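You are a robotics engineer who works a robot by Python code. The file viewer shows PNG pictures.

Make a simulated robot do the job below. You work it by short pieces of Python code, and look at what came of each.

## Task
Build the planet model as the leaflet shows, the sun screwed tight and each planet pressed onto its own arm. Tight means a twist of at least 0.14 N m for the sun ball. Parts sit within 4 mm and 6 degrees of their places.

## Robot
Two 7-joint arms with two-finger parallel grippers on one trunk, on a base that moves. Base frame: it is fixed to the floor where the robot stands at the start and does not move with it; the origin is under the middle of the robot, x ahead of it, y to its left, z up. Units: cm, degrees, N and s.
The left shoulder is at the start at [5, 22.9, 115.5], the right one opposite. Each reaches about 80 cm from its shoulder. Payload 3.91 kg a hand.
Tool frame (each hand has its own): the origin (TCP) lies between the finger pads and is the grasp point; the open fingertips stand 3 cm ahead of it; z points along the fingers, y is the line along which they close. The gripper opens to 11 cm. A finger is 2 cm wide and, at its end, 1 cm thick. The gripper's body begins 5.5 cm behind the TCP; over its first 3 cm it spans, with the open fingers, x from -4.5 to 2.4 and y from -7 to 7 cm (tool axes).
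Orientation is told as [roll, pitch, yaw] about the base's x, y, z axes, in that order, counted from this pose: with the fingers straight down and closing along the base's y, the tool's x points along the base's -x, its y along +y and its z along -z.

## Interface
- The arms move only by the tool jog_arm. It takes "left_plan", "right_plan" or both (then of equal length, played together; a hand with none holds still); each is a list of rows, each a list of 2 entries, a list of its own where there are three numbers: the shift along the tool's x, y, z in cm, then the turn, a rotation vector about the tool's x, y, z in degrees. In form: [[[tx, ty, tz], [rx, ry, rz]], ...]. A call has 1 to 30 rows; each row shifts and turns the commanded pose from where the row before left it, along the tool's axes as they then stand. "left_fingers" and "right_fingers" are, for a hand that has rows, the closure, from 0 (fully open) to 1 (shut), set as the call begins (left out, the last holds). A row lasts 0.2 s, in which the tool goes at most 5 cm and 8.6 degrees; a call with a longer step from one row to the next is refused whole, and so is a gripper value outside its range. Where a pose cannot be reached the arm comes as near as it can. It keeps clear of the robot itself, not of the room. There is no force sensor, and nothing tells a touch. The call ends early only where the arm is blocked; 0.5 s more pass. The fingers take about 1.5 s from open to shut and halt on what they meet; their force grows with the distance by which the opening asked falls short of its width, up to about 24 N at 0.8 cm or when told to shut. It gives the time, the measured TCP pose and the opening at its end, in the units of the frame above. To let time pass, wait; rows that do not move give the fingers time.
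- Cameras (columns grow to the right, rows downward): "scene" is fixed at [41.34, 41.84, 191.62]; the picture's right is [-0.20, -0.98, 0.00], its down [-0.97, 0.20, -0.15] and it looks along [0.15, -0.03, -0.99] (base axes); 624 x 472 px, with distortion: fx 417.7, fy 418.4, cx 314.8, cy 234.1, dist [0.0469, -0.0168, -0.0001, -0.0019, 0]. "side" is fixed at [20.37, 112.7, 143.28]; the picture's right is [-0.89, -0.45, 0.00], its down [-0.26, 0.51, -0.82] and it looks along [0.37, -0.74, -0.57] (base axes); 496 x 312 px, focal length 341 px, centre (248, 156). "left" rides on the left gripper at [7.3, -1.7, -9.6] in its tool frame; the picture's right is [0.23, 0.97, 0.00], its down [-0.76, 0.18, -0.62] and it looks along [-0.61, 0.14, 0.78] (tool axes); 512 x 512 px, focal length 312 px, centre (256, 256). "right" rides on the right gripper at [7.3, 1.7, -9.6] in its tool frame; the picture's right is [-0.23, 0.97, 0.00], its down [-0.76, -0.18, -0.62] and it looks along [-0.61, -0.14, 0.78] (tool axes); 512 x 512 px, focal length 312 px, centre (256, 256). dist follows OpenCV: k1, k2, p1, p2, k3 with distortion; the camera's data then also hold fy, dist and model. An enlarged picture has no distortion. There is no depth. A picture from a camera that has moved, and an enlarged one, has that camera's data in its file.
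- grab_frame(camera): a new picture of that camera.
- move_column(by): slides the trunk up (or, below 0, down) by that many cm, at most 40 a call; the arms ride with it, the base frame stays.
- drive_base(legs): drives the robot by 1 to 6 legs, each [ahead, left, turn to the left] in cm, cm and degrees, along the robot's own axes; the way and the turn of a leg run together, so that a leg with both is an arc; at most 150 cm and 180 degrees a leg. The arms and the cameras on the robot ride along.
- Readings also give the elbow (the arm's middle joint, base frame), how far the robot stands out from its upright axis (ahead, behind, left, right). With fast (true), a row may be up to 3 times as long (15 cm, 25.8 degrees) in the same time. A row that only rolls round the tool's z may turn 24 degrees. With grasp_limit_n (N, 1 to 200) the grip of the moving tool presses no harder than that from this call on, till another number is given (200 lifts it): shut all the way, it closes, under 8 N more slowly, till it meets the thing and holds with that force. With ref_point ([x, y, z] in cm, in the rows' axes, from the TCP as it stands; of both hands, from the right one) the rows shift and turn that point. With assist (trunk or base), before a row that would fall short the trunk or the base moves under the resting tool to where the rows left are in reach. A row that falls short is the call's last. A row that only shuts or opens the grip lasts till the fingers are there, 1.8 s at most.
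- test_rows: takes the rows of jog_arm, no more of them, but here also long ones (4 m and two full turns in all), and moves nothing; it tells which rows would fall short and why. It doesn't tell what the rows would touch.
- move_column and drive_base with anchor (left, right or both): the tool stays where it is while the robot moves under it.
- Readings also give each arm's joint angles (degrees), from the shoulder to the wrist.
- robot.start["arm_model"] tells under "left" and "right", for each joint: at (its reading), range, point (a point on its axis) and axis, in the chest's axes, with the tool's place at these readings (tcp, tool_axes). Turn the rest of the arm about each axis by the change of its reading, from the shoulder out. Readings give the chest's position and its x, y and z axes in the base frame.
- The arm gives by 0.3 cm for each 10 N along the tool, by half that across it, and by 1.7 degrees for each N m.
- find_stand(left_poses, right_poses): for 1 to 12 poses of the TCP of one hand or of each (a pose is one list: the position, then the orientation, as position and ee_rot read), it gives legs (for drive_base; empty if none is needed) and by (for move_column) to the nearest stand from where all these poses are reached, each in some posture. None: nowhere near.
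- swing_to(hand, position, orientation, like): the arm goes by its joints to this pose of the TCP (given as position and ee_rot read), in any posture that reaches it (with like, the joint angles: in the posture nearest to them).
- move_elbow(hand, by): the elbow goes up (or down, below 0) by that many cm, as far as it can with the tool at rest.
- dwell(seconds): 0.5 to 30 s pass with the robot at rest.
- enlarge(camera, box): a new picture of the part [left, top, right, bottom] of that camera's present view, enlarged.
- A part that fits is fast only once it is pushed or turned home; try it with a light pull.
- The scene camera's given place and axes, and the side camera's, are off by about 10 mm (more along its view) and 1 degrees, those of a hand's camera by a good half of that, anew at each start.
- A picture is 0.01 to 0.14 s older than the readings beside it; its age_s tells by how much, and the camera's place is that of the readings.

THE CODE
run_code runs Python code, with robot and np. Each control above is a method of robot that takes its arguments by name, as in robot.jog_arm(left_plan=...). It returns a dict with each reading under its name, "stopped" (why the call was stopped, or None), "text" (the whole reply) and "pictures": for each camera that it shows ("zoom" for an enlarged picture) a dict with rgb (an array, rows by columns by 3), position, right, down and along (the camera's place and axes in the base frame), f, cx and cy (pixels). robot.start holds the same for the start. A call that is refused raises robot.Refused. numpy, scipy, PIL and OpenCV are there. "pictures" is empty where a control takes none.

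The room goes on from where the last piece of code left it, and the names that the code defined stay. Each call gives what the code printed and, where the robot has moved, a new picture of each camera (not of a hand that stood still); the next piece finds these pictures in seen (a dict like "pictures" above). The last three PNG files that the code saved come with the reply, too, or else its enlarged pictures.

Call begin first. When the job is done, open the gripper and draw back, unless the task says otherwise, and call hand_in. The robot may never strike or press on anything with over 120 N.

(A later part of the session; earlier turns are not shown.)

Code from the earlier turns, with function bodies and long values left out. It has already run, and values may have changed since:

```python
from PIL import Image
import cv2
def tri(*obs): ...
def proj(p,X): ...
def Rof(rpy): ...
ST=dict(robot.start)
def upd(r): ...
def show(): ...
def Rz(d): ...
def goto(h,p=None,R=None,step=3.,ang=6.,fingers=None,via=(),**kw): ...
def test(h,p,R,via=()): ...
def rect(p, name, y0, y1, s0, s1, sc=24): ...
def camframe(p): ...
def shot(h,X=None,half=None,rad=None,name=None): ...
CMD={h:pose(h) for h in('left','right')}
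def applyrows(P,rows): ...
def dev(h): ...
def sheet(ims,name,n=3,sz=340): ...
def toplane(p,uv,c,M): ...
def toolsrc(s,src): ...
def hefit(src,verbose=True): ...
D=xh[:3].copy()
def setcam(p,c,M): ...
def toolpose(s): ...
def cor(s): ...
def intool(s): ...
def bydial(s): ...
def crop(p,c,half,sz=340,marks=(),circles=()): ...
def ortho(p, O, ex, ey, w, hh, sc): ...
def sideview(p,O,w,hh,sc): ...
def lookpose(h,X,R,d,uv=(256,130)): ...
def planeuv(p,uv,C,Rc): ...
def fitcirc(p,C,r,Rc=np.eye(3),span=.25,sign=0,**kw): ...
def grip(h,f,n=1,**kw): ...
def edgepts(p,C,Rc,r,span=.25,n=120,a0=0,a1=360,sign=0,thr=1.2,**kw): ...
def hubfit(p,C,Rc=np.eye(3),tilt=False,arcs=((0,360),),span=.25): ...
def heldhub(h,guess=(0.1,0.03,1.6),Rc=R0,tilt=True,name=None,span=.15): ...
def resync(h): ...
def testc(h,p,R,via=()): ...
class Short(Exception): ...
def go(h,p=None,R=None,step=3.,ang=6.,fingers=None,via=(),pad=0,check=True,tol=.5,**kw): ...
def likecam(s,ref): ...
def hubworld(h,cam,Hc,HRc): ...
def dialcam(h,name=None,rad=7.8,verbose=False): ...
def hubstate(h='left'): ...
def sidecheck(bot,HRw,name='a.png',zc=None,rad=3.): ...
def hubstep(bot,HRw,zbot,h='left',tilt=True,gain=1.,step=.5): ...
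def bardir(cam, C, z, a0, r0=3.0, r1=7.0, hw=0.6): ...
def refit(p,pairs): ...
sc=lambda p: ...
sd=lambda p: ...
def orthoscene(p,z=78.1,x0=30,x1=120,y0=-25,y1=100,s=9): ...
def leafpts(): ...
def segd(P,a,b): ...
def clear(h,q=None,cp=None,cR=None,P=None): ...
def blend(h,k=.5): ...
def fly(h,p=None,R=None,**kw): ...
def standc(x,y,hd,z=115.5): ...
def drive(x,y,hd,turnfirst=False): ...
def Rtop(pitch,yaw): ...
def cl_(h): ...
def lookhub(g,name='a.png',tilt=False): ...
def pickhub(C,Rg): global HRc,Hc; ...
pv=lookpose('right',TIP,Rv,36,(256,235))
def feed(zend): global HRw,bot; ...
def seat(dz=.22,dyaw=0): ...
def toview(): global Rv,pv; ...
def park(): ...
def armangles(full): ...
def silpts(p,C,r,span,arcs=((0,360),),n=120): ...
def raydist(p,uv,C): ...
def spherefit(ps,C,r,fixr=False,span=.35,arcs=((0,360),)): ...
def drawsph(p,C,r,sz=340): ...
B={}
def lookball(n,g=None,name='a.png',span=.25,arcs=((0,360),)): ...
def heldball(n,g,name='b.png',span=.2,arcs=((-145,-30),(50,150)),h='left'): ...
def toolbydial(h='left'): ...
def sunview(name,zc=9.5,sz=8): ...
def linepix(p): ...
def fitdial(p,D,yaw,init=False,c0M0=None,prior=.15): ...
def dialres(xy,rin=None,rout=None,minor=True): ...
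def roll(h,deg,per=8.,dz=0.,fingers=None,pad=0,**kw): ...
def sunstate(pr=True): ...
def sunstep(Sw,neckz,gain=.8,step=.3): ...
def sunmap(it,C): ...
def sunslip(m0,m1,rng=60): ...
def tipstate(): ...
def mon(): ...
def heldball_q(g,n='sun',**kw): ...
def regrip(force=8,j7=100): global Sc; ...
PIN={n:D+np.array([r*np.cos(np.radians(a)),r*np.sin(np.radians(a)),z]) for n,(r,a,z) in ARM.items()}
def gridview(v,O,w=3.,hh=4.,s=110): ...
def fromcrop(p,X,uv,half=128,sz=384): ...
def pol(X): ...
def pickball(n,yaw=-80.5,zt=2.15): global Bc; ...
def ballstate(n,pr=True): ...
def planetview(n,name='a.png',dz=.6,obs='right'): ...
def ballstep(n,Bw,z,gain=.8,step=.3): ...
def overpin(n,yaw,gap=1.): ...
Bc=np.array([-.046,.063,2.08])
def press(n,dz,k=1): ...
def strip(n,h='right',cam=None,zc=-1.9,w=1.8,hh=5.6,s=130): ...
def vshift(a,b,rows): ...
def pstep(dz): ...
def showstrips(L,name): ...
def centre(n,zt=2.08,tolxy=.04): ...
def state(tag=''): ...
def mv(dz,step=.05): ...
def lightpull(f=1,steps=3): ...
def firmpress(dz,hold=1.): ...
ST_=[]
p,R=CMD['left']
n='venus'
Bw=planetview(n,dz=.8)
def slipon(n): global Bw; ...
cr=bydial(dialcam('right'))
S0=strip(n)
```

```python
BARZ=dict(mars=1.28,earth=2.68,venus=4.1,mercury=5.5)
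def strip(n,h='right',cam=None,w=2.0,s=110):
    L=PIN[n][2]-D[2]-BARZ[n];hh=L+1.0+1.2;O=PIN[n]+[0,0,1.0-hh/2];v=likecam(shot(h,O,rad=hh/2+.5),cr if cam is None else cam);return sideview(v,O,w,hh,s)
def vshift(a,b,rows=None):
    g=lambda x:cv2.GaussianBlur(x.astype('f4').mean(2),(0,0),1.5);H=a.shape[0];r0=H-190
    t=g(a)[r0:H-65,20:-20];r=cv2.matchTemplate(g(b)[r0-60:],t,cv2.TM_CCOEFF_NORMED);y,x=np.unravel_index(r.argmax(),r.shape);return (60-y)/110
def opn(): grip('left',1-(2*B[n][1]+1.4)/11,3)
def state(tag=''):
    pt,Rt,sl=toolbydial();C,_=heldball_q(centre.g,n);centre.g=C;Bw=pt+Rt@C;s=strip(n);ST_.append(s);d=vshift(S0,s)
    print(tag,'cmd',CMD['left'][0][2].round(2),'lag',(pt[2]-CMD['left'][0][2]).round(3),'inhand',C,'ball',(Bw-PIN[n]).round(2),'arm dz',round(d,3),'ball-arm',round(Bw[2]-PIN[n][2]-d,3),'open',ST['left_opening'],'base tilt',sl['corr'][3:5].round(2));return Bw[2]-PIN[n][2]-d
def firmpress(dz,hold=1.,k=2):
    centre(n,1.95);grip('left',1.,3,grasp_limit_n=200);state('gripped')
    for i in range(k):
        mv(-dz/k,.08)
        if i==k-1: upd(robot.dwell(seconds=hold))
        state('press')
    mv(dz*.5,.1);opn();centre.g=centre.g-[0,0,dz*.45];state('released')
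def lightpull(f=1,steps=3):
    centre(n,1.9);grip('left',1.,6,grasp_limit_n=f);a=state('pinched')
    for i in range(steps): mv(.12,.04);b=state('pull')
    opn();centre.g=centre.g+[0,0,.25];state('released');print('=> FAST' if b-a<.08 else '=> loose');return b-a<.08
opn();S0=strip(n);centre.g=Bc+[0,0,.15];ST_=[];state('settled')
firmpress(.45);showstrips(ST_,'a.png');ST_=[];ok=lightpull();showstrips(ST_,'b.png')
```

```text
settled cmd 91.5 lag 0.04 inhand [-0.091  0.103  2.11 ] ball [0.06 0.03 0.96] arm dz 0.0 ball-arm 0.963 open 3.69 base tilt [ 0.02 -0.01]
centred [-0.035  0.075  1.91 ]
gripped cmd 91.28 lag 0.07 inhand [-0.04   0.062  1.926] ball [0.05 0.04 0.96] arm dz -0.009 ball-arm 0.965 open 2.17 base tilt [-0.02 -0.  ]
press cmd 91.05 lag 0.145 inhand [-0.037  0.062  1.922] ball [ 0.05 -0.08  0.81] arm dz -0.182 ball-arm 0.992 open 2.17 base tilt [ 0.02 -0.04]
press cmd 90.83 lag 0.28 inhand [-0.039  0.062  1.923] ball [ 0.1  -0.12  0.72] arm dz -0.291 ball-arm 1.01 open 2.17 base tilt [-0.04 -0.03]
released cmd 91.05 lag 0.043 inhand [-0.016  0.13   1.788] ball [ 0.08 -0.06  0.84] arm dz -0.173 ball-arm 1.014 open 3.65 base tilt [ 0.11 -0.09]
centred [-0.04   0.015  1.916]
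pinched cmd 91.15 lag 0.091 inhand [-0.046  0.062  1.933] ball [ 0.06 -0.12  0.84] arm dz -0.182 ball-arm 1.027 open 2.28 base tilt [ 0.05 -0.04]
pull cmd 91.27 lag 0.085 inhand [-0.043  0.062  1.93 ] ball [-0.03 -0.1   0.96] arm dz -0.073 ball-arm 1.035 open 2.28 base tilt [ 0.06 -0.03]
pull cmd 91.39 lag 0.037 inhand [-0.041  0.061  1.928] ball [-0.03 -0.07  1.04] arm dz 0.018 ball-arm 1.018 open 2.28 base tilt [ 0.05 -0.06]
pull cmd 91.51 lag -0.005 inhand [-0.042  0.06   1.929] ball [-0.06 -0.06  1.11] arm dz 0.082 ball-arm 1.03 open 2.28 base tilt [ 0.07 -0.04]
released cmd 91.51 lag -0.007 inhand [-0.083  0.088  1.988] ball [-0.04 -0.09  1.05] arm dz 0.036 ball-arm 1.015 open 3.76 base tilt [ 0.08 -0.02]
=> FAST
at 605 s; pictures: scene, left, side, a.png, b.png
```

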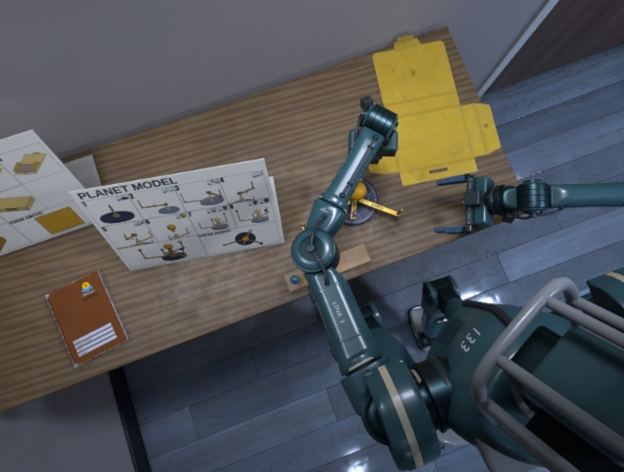

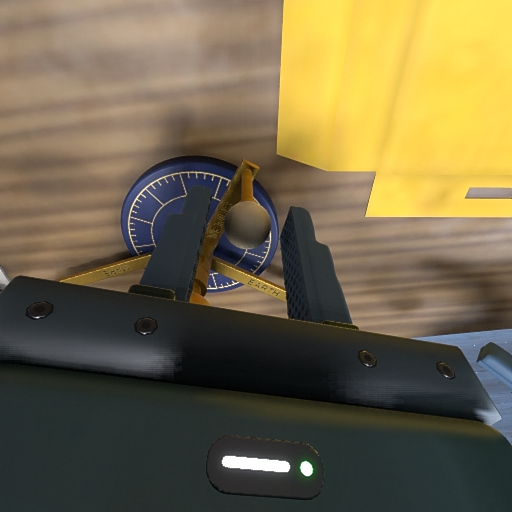

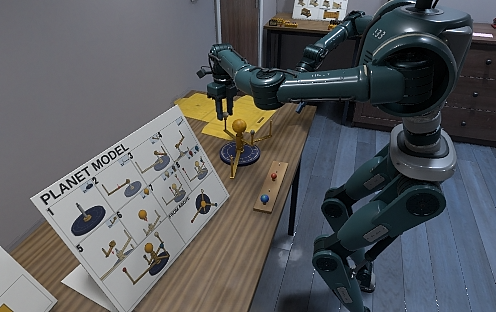

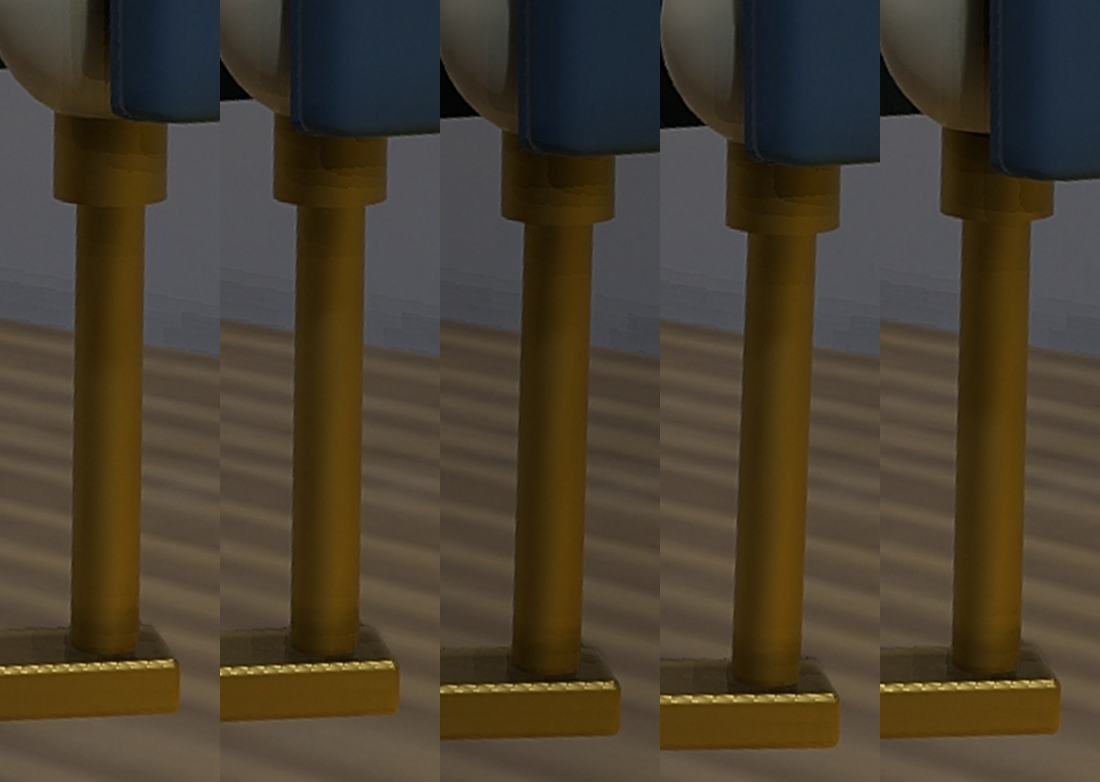

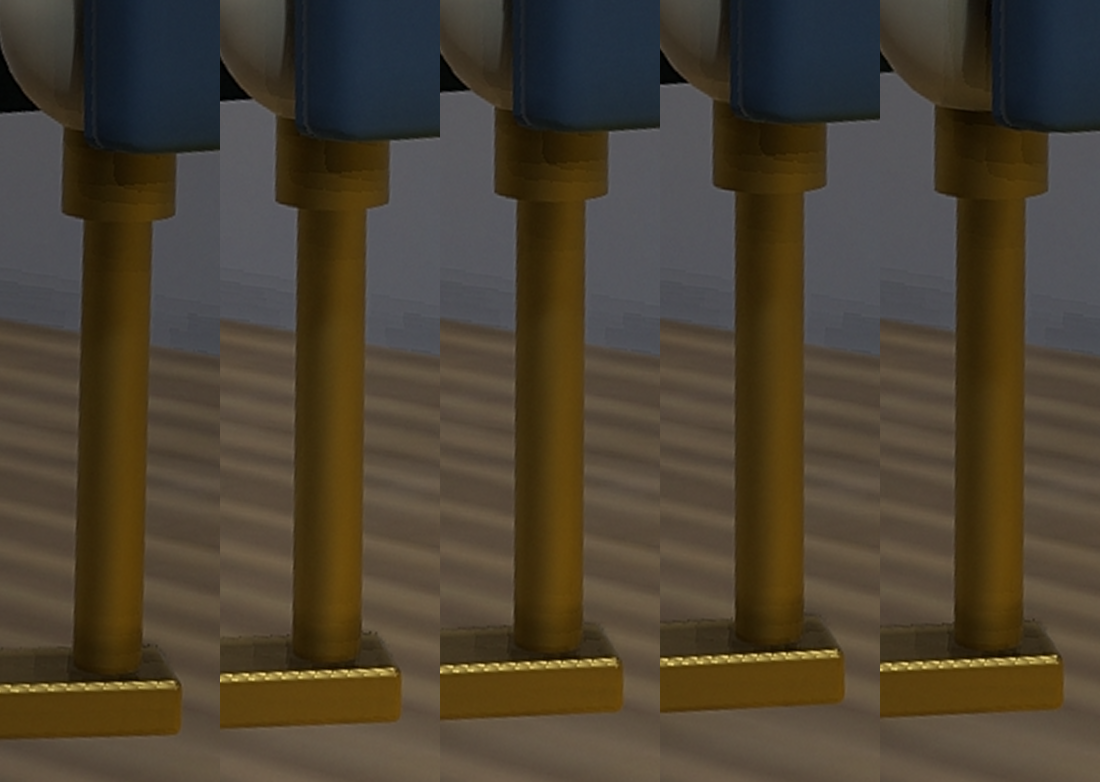

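```python
p,R=CMD['left'];fly('left',p+[0,0,7],R,step=1.5)
pickball('mars',zt=2.1)
n='mars'
PIN[n]=D+np.array([15.55*np.cos(np.radians(109.4)),15.55*np.sin(np.radians(109.4)),9.15])
overpin(n,-48,gap=2.2)
Bc2,_=heldball(n,Bc,name=None)
cl=bydial(dialcam('left',verbose=True));cr=bydial(dialcam('right'))
def pinviews(n,name='a.png'):
    a=likecam(shot('left',PIN[n],rad=2),cl);b=likecam(shot('right',PIN[n],rad=2),cr)
    Image.fromarray(np.hstack([crop(p,proj(p,PIN[n]),100,600,marks=[PIN[n]]) for p in(a,b)])).save(name);return a,b
pa,pb=pinviews(n);show()
```

```text
mars [51.098 36.92  80.668] 0.0022 0.97 in tool [-0.035  0.142  7.553]
mars [51.063 36.833 80.613] 0.0023 1.0 in tool [-0.005  0.062  3.185]
opening 1.64
mars held in tool [0.085 0.067 2.084] 0.0012 0.99
mars held in tool [0.068 0.073 2.108] 0.0028 0.97
left clear {'upper': 28.2, 'fore': 11.8, 'wrist': 6.6, 'body': 4.2, 'cam': 14.0, 'wall': 34.4} q [72.3, 49.7, -71.5, 102.1, 79.7, -96.9, -7.6]
mars held in tool [0.048 0.075 2.138] 0.0015 0.99
left dial fit 0.96 0.023 corr [ 0.051 -0.011  0.039 -0.032 -0.155  0.248]
t 620.5 base [20.51, 11.33, 9.3] chest [20.5, 11.3, 116.23] out [52.4, 29.5, 52.2, 55.7]
  left [62.37, 42.42, 94.57] [0.1, 0.0, -48.2] open 1.64 q [72.3, 49.7, -71.5, 102.1, 79.7, -96.9, -7.6] elb [38.49, 60.02, 110.17]
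  right [58.95, 7.01, 91.54] [0.1, -46.1, 73.6] open 10.97 q [66.7, 64.1, -90.1, 131.4, -117.6, 35.3, -171.8] elb [47.49, -34.95, 110.02]
at 621 s; pictures: scene, left, side, b.png, c.png, a.png
```

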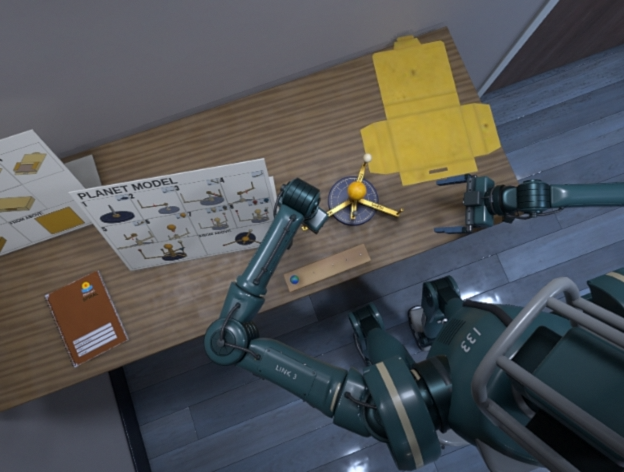

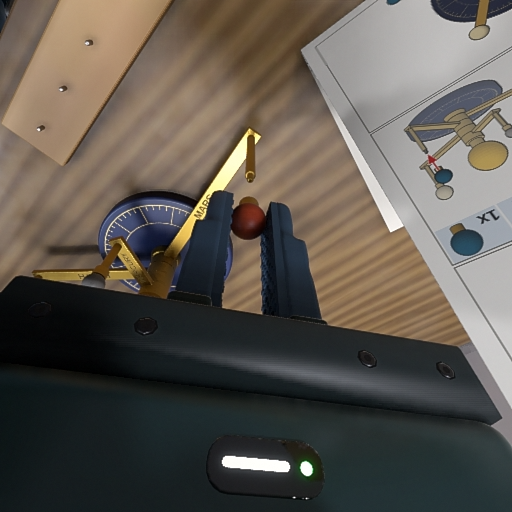

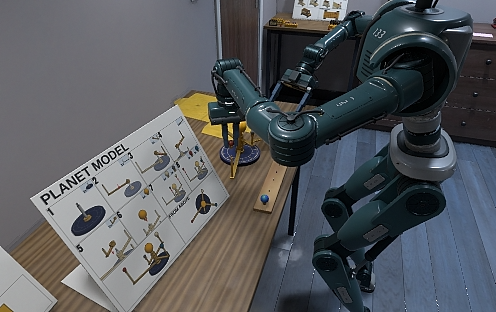

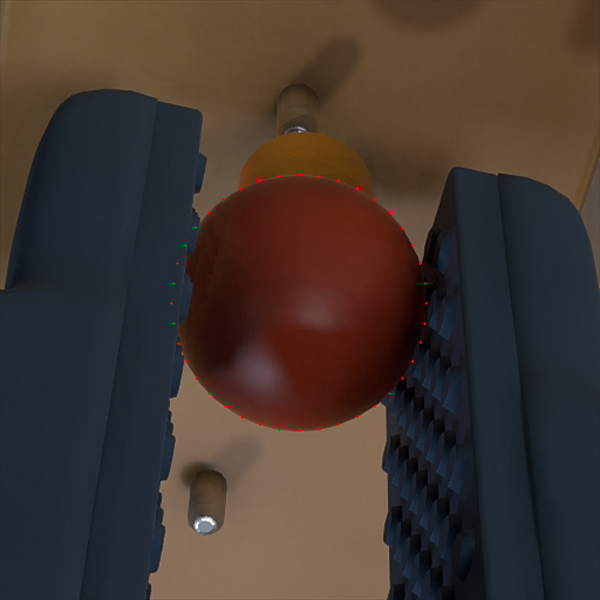

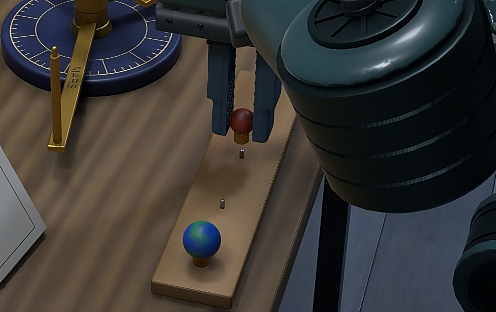

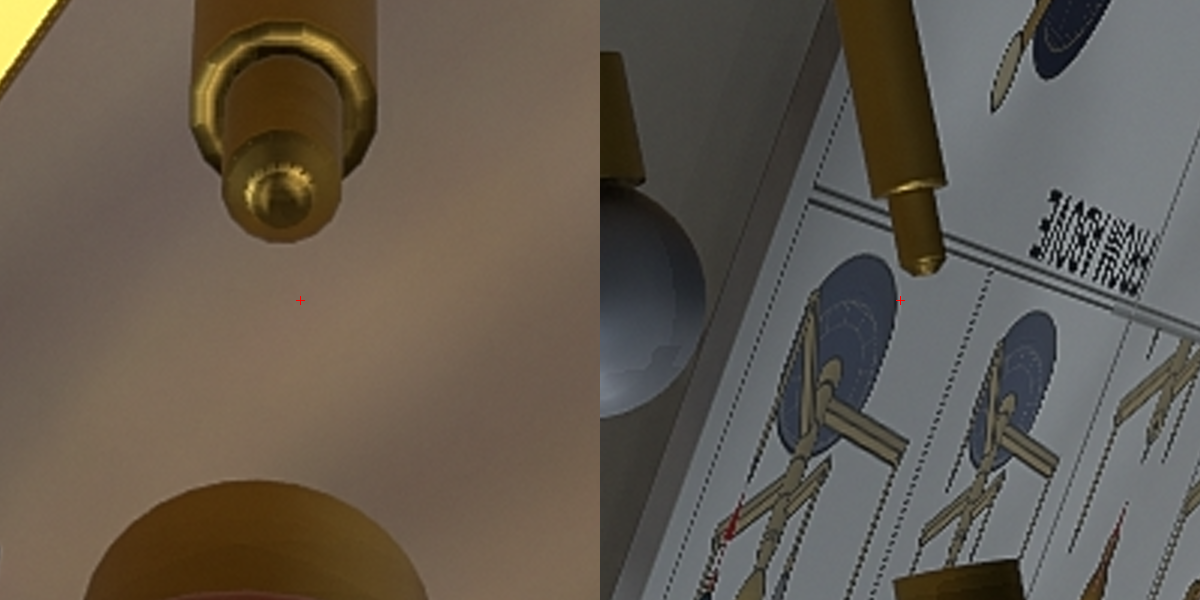

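```python
X,e=tri(fromcrop(pa,PIN[n],(279,201),100,600),fromcrop(pb,PIN[n],(323,275),100,600));print(X,e,pol(X));PIN[n]=X
Bc=(Bc+Bc2)/2
Bw=ballstate(n)[0];Bw=ballstep(n,Bw,B[n][1]+.6+.55,1.)
Bw=planetview(n,dz=.6)
```

```text
[62.208 42.664 88.416] [0.021 0.021] (np.float64(15.708), np.float64(110.08), np.float64(8.964))
mars ball rel pin tip [ 0.173 -0.199  3.97 ] cmd z 94.522 tilt [-0.26 -0.01] corr [ 0.05 -0.01  0.04 -0.03 -0.15  0.25]
mars ball rel pin tip [0.089 0.123 2.144] cmd z 92.602 tilt [-0.2   0.08] corr [ 0.04 -0.13 -0.01 -0.12 -0.04  0.16]
mars ball rel pin tip [0.101 0.123 2.149] cmd z 92.602 tilt [-0.14  0.07] corr [ 0.04 -0.13 -0.01 -0.1   0.03  0.16]
at 622 s; pictures: scene, left, side, a.png
```

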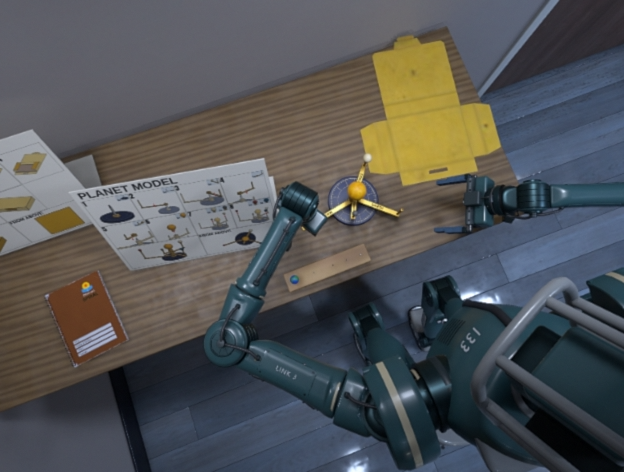

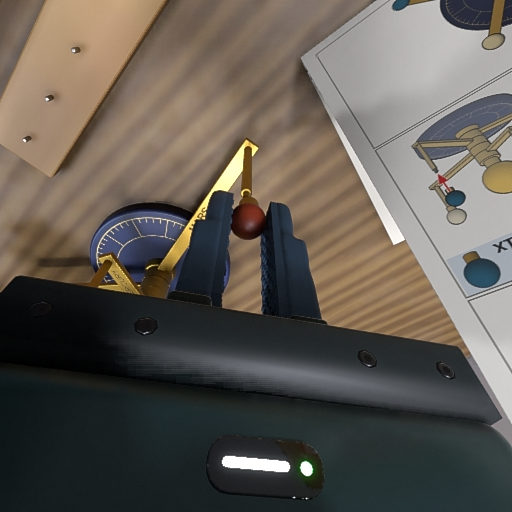

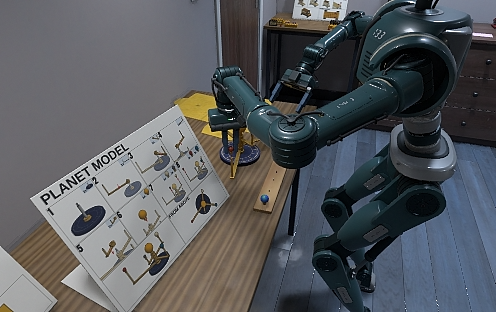

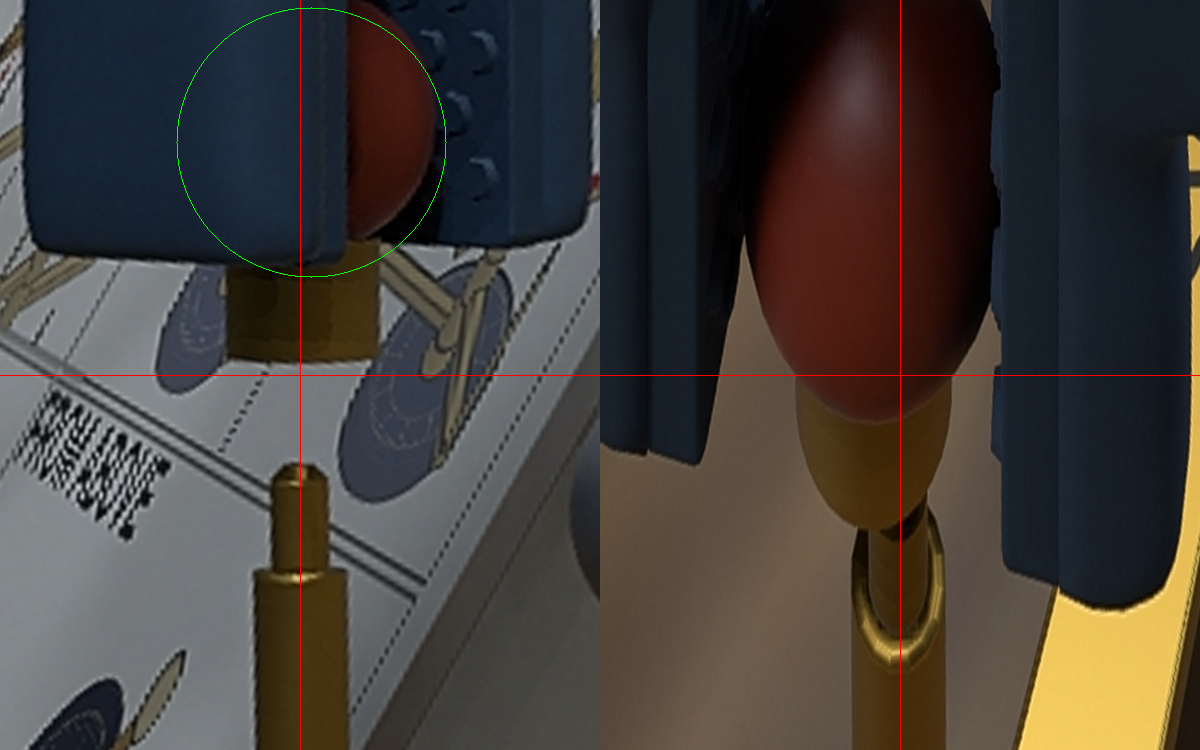

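```python
B['mars'][1]=.893
Bc=np.array([.125,.062,2.01])
slipon(n);planetview(n,'a.png',dz=.3)
```

```text
mars ball rel pin tip [0.033 0.165 2.256] cmd z 92.602 tilt [-0.21  0.08] corr [ 0.04 -0.13 -0.01 -0.13 -0.05  0.16]
mars ball rel pin tip [-0.027 -0.068  1.732] cmd z 92.139 tilt [-0.2   0.14] corr [ 0.05 -0.11 -0.03 -0.11 -0.08  0.17]
mars ball rel pin tip [ 0.046 -0.006  1.621] cmd z 92.08 tilt [-0.26  0.17] corr [ 0.01 -0.13 -0.02 -0.17 -0.08  0.16]
mars ball rel pin tip [0.032 0.013 1.378] cmd z 91.802 tilt [-0.21  0.07] corr [ 0.   -0.11 -0.06 -0.08 -0.04  0.14]
mars ball rel pin tip [0.05  0.013 1.126] cmd z 91.567 tilt [-0.21  0.11] corr [ 0.04 -0.04 -0.05 -0.11  0.    0.22]
mars ball rel pin tip [0.041 0.019 1.002] cmd z 91.414 tilt [-0.25  0.07] corr [ 0.04 -0.09 -0.05 -0.04 -0.11  0.22]
mars ball rel pin tip [0.042 0.019 1.001] cmd z 91.414 tilt [-0.25  0.07] corr [ 0.04 -0.09 -0.05 -0.04 -0.11  0.22]
at 626 s; pictures: scene, left, side, a.png
```

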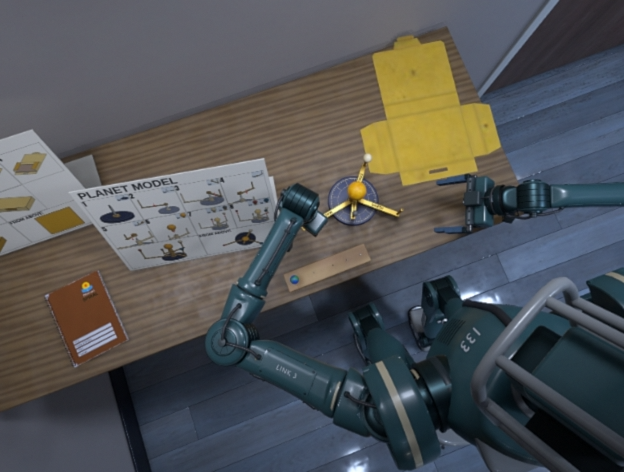

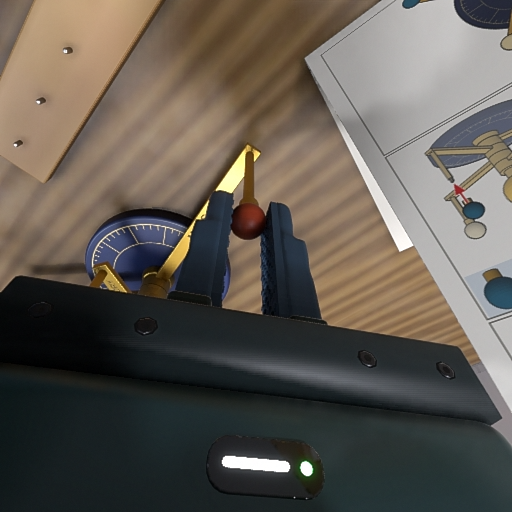

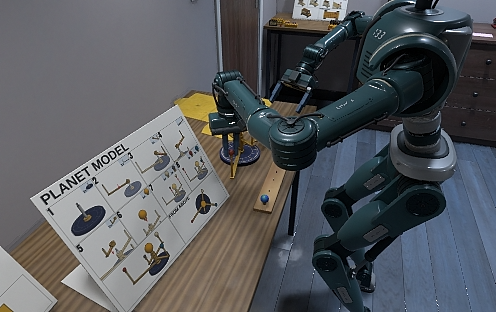

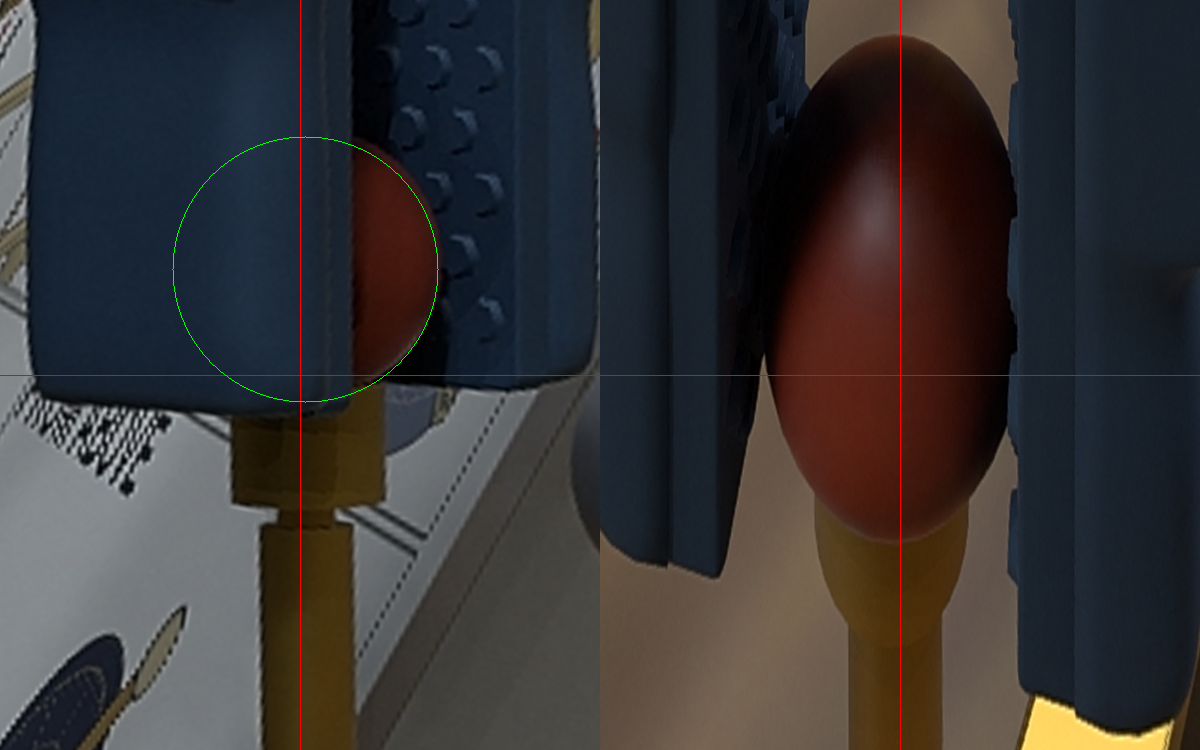

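```python
def basetilt():
    x=dialcam('right')['corr'];return x
def steppress(target=.2,maxd=1.1,dstep=.15):
    centre(n,2.0);grip('left',1.,3,grasp_limit_n=200);state('gripped');x0=basetilt()
    lag0=toolbydial()[0][2]-CMD['left'][0][2];tot=0
    while tot<maxd:
        mv(-dstep,.05);tot+=dstep;state('press');x=basetilt();lag=toolbydial()[0][2]-CMD['left'][0][2]-lag0
        tl=np.linalg.norm(x[3:5]-x0[3:5]);print('     force ~',round(lag/.03,1),'base tilt',tl.round(2),'shift',(x-x0)[:3].round(2))
        if lag>target or tl>.35: break
    upd(robot.dwell(seconds=1));mv(min(tot,lag+.15),.08);opn();state('released')
opn();S0=strip(n);centre.g=Bc+[0,0,.15];ST_=[];state('settled')
steppress();showstrips(ST_[-7:],'a.png')
```

```text
settled cmd 91.41 lag 0.064 inhand [0.152 0.061 2.171] ball [0.01 0.05 0.89] arm dz 0.0 ball-arm 0.891 open 3.15 base tilt [ 0.05 -0.07]
centred [0.013 0.068 2.047]
gripped cmd 91.23 lag 0.048 inhand [0.029 0.062 2.031] ball [0.03 0.02 0.83] arm dz 0.0 ball-arm 0.831 open 1.66 base tilt [-0.02 -0.  ]
press cmd 91.08 lag 0.017 inhand [0.029 0.061 2.031] ball [0.02 0.06 0.65] arm dz -0.173 ball-arm 0.823 open 1.66 base tilt [-0.01  0.01]
     force ~ -0.9 base tilt 0.01 shift [-0.    0.01 -0.  ]
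press cmd 90.93 lag 0.042 inhand [0.033 0.06  2.026] ball [-0.    0.12  0.53] arm dz -0.3 ball-arm 0.831 open 1.66 base tilt [-0.02 -0.04]
     force ~ -0.1 base tilt 0.0 shift [-0.    0.01 -0.  ]
press cmd 90.78 lag 0.099 inhand [0.033 0.061 2.026] ball [-0.01  0.17  0.44] arm dz -0.4 ball-arm 0.838 open 1.66 base tilt [-0.06 -0.03]
     force ~ 1.8 base tilt 0.01 shift [-0.  0. -0.]
press cmd 90.63 lag 0.149 inhand [0.034 0.062 2.024] ball [-0.01  0.22  0.34] arm dz -0.482 ball-arm 0.822 open 1.66 base tilt [-0.02 -0.  ]
     force ~ 3.6 base tilt 0.0 shift [-0.  0. -0.]
press cmd 90.48 lag 0.211 inhand [0.03  0.063 2.031] ball [-0.04  0.25  0.24] arm dz -0.582 ball-arm 0.827 open 1.66 base tilt [0.01 0.05]
     force ~ 5.6 base tilt 0.01 shift [-0.   -0.02 -0.04]
press cmd 90.33 lag 0.268 inhand [0.026 0.064 2.034] ball [-0.05  0.29  0.15] arm dz -0.536 ball-arm 0.685 open 1.66 base tilt [-0.07 -0.08]
     force ~ 7.3 base tilt 0.01 shift [-0.01 -0.   -0.04]
released cmd 90.7 lag -0.009 inhand [0.085 0.056 1.638] ball [-0.04  0.16  0.64] arm dz -0.264 ball-arm 0.903 open 3.19 base tilt [ 0.06 -0.1 ]
at 640 s; pictures: scene, left, side, a.png
```

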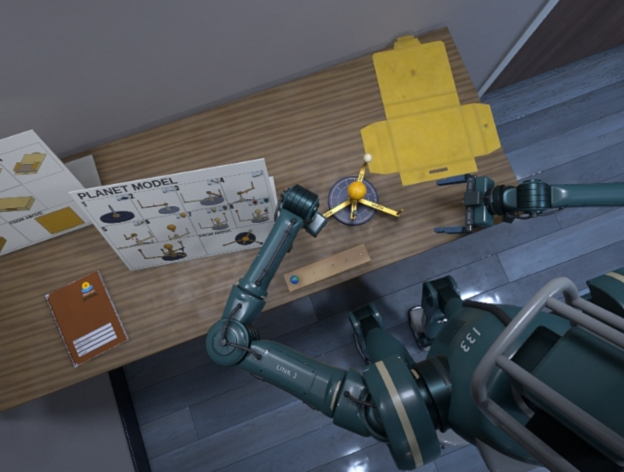

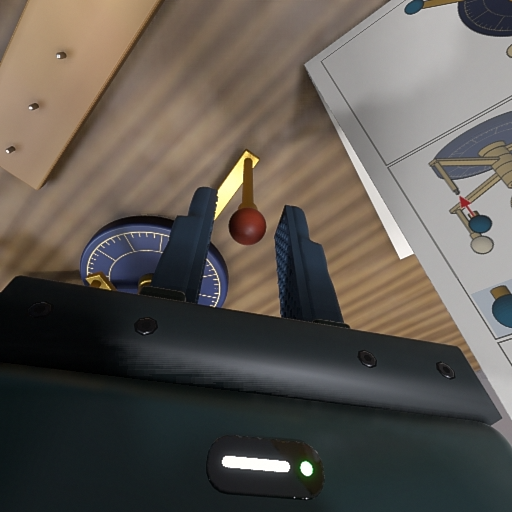

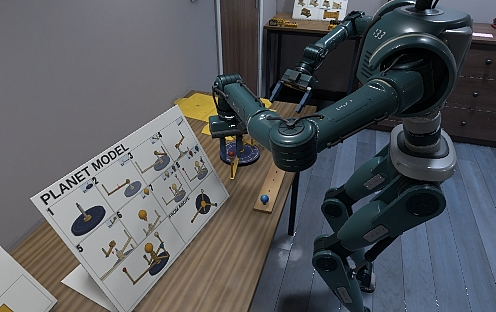

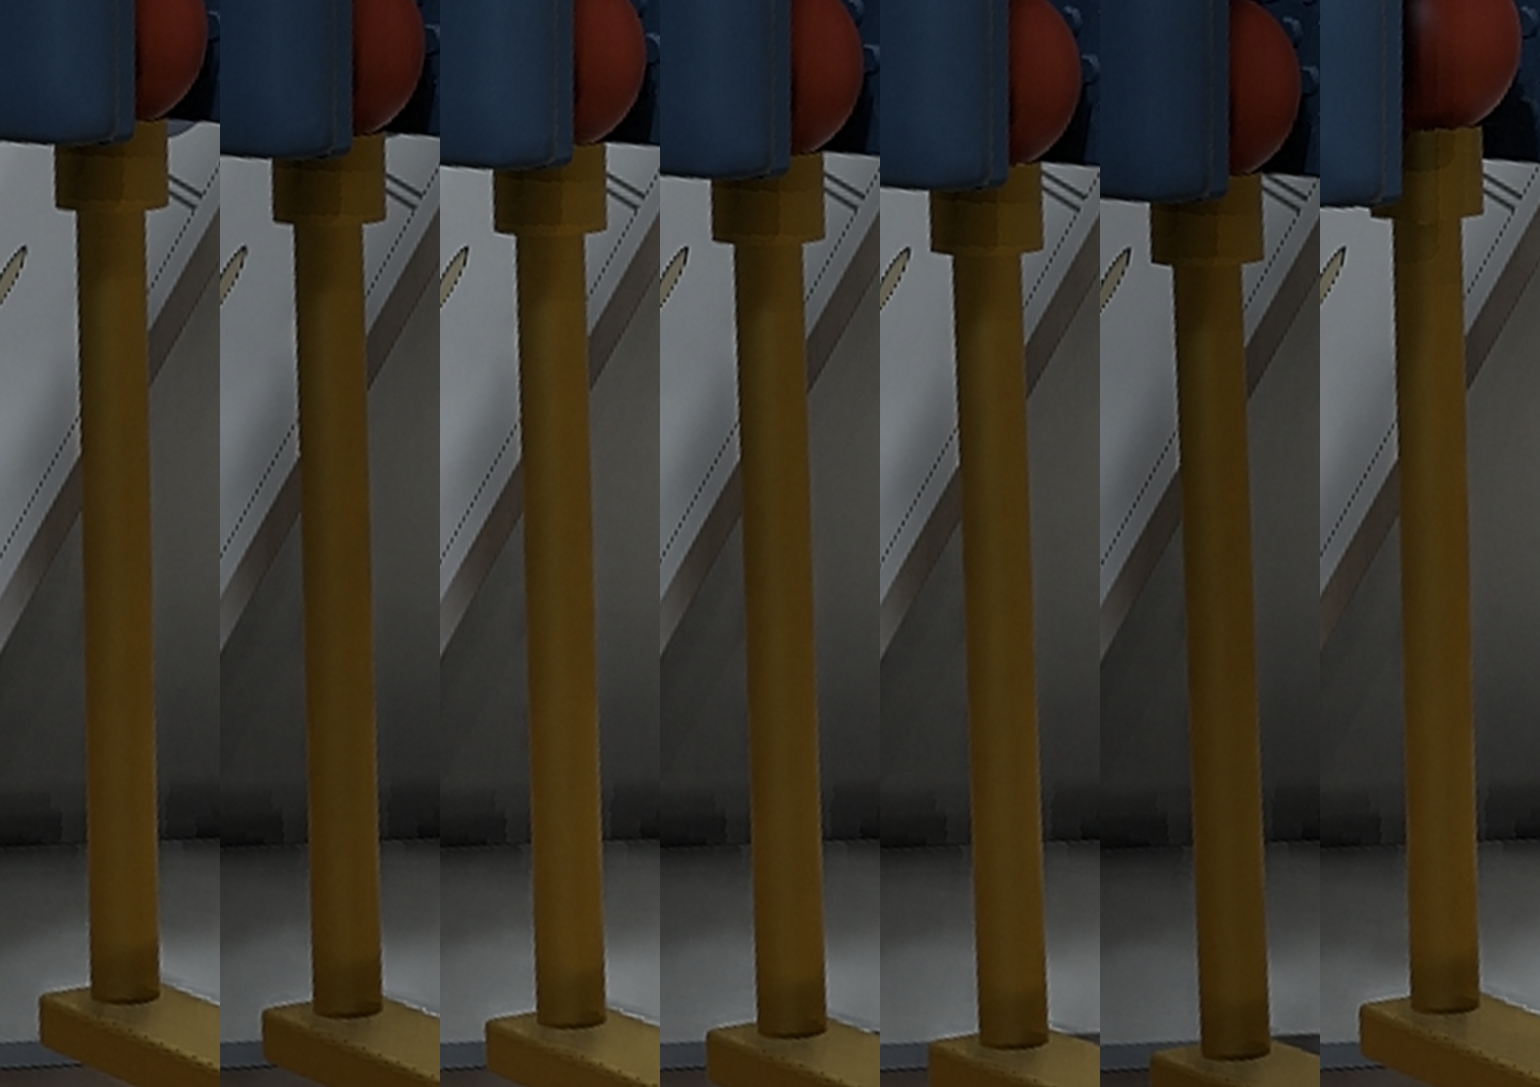

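```python
ST_=[];ok=lightpull(steps=5);showstrips(ST_[-7:],'a.png')
```

```text
centred [-0.011  0.099  1.883]
pinched cmd 90.96 lag -0.105 inhand [-0.001  0.061  1.892] ball [-0.03  0.13  0.55] arm dz -0.255 ball-arm 0.801 open 1.75 base tilt [-0.08  0.01]
pull cmd 91.08 lag -0.086 inhand [-0.001  0.061  1.893] ball [-0.06  0.07  0.68] arm dz -0.155 ball-arm 0.84 open 1.75 base tilt [-0.04 -0.04]
pull cmd 91.2 lag -0.122 inhand [-0.005  0.06   1.898] ball [-0.04  0.03  0.76] arm dz -0.055 ball-arm 0.818 open 1.75 base tilt [-0.1   0.01]
pull cmd 91.32 lag -0.195 inhand [-0.011  0.057  1.901] ball [-0.08  0.01  0.81] arm dz -0.036 ball-arm 0.844 open 1.75 base tilt [-0.01  0.01]
pull cmd 91.44 lag -0.1 inhand [-0.069  0.057  1.931] ball [ 0.01 -0.04  0.99] arm dz 0.145 ball-arm 0.847 open 1.76 base tilt [-0.03 -0.  ]
pull cmd 91.56 lag -0.151 inhand [-0.124  0.056  1.962] ball [ 0.04 -0.06  1.03] arm dz 0.209 ball-arm 0.821 open 1.76 base tilt [-0.08 -0.02]
released cmd 91.56 lag 0.025 inhand [-0.22   0.05   2.109] ball [ 0.1  -0.01  1.06] arm dz 0.164 ball-arm 0.896 open 3.18 base tilt [ 0.08 -0.06]
=> FAST
at 649 s; pictures: scene, left, side, a.png
```

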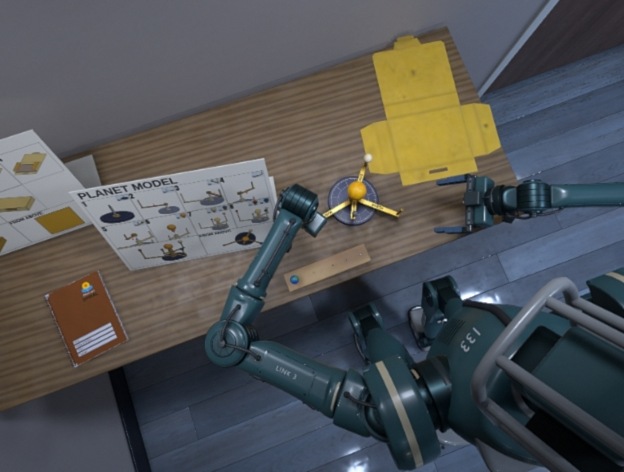

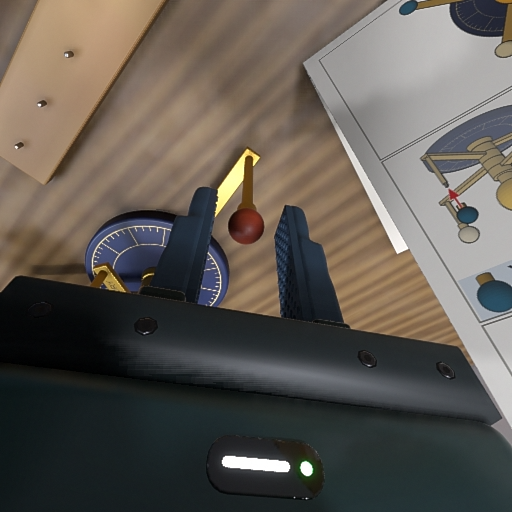

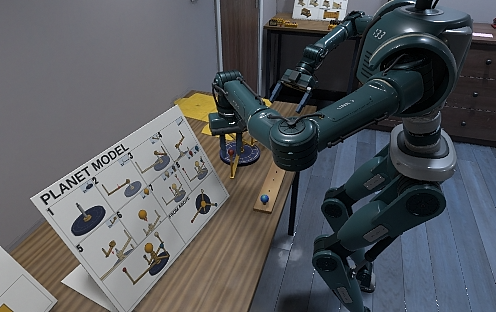

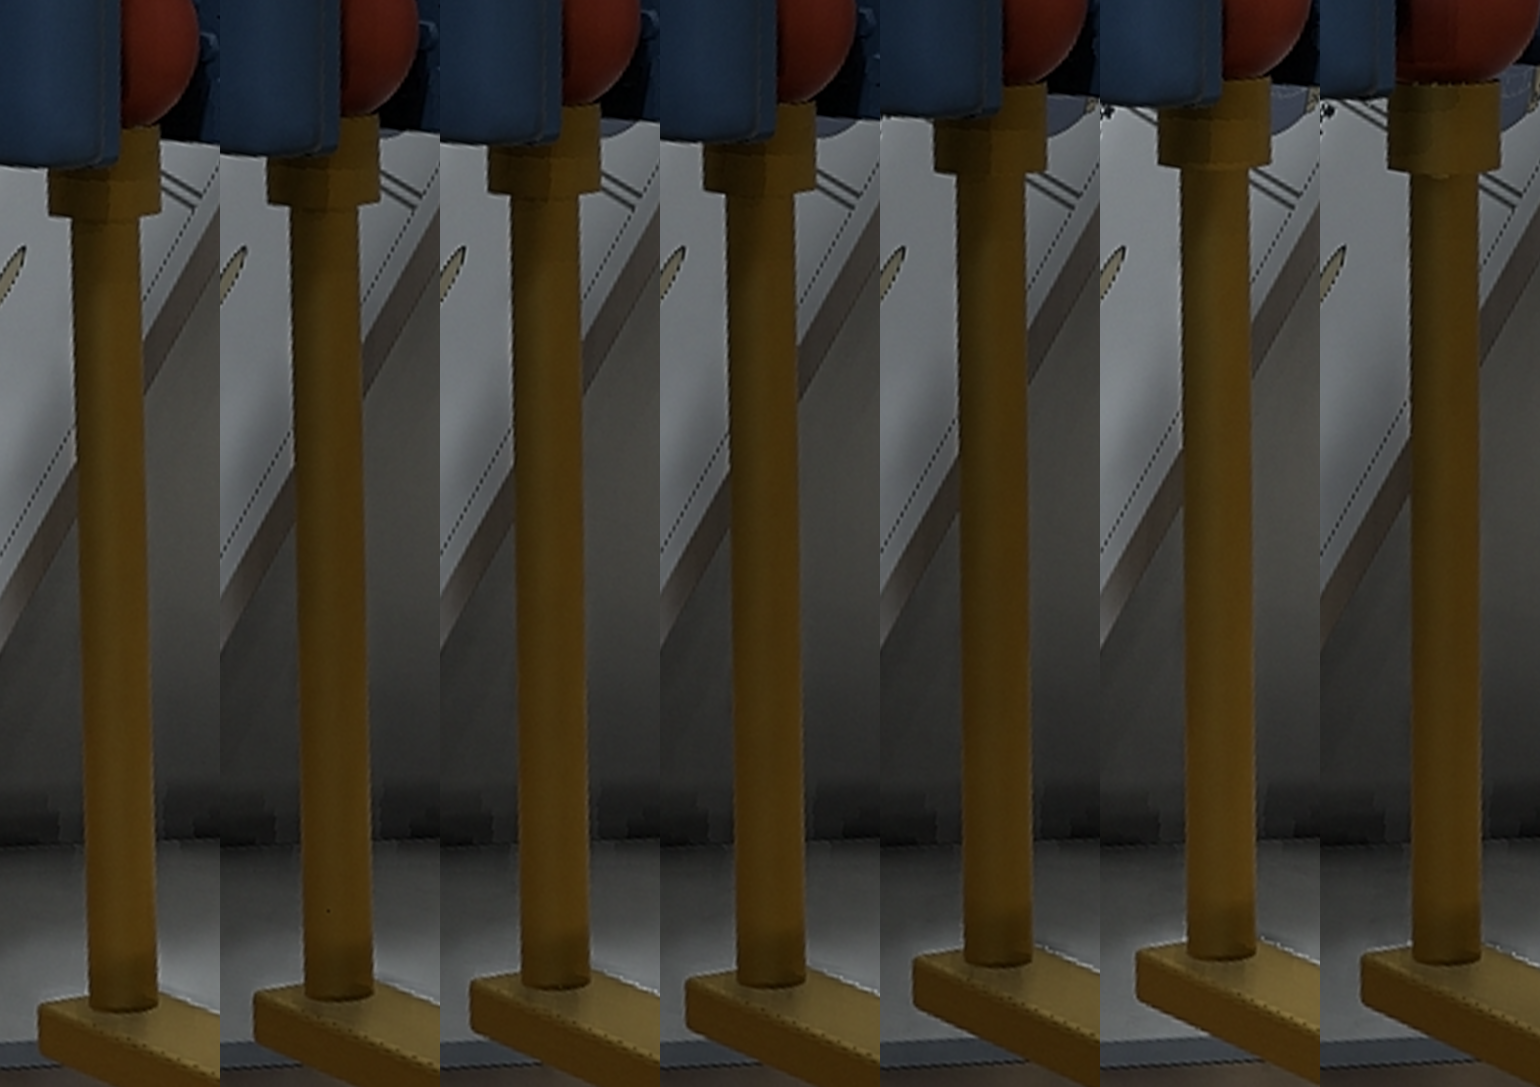

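```python
p,R=CMD['left'];fly('left',p+[-1,-1,7],R,step=1.5)
Rv2=Rof([0,-46,70]);pv2=pv+[-.5,-5,0];print(testc('right',pv2,Rv2));fly('right',pv2,Rv2,pad=2)
B['earth'][0]=B['earth'][0]+[.2,0,0]
pickball('earth',zt=2.0)
n='earth'
overpin(n,-14,gap=2.4)
Bc2,_=heldball(n,Bc,name=None)
cl=bydial(dialcam('left',verbose=True));cr=bydial(dialcam('right',verbose=True))
pa,pb=pinviews(n);show()
```

```text
every row is in reach
earth [49.045 47.775 80.933] 0.0027 1.0 in tool [-0.062 -0.074  7.392]
earth [49.061 47.848 80.902] 0.002 0.96 in tool [0.132 0.003 3.202]
opening 2.27
earth held in tool [-0.023  0.067  2.031] 0.0016 0.93
earth held in tool [-0.038  0.071  2.05 ] 0.0023 1.0
left clear {'upper': 18.0, 'fore': 19.3, 'wrist': 27.4, 'body': 25.7, 'cam': 33.3, 'wall': 41.8} q [78.6, 14.0, -81.6, 98.4, 79.6, -96.9, 59.6]
earth held in tool [-0.046  0.073  2.065] 0.0021 0.99
left dial fit 0.98 0.023 corr [ 0.065  0.008 -0.018  0.013  0.06   0.221]
right dial fit 0.98 0.025 corr [-0.104 -0.017 -0.064 -0.048  0.016  0.223]
t 665.2 base [20.51, 11.33, 9.3] chest [20.41, 11.5, 115.83] out [45.4, 29.5, 33.8, 58.7]
  left [60.66, 17.07, 94.48] [-0.1, -0.2, -13.9] open 2.27 q [78.6, 14.0, -81.6, 98.4, 79.6, -96.9, 59.6] elb [50.32, 45.27, 110.26]
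  right [58.57, 1.85, 91.64] [0.0, -46.1, 69.7] open 10.97 q [83.2, 74.8, -109.0, 135.2, -115.2, 27.7, -173.1] elb [43.76, -37.72, 113.98]
at 665 s; pictures: scene, right, left, side, b.png, c.png, a.png
```

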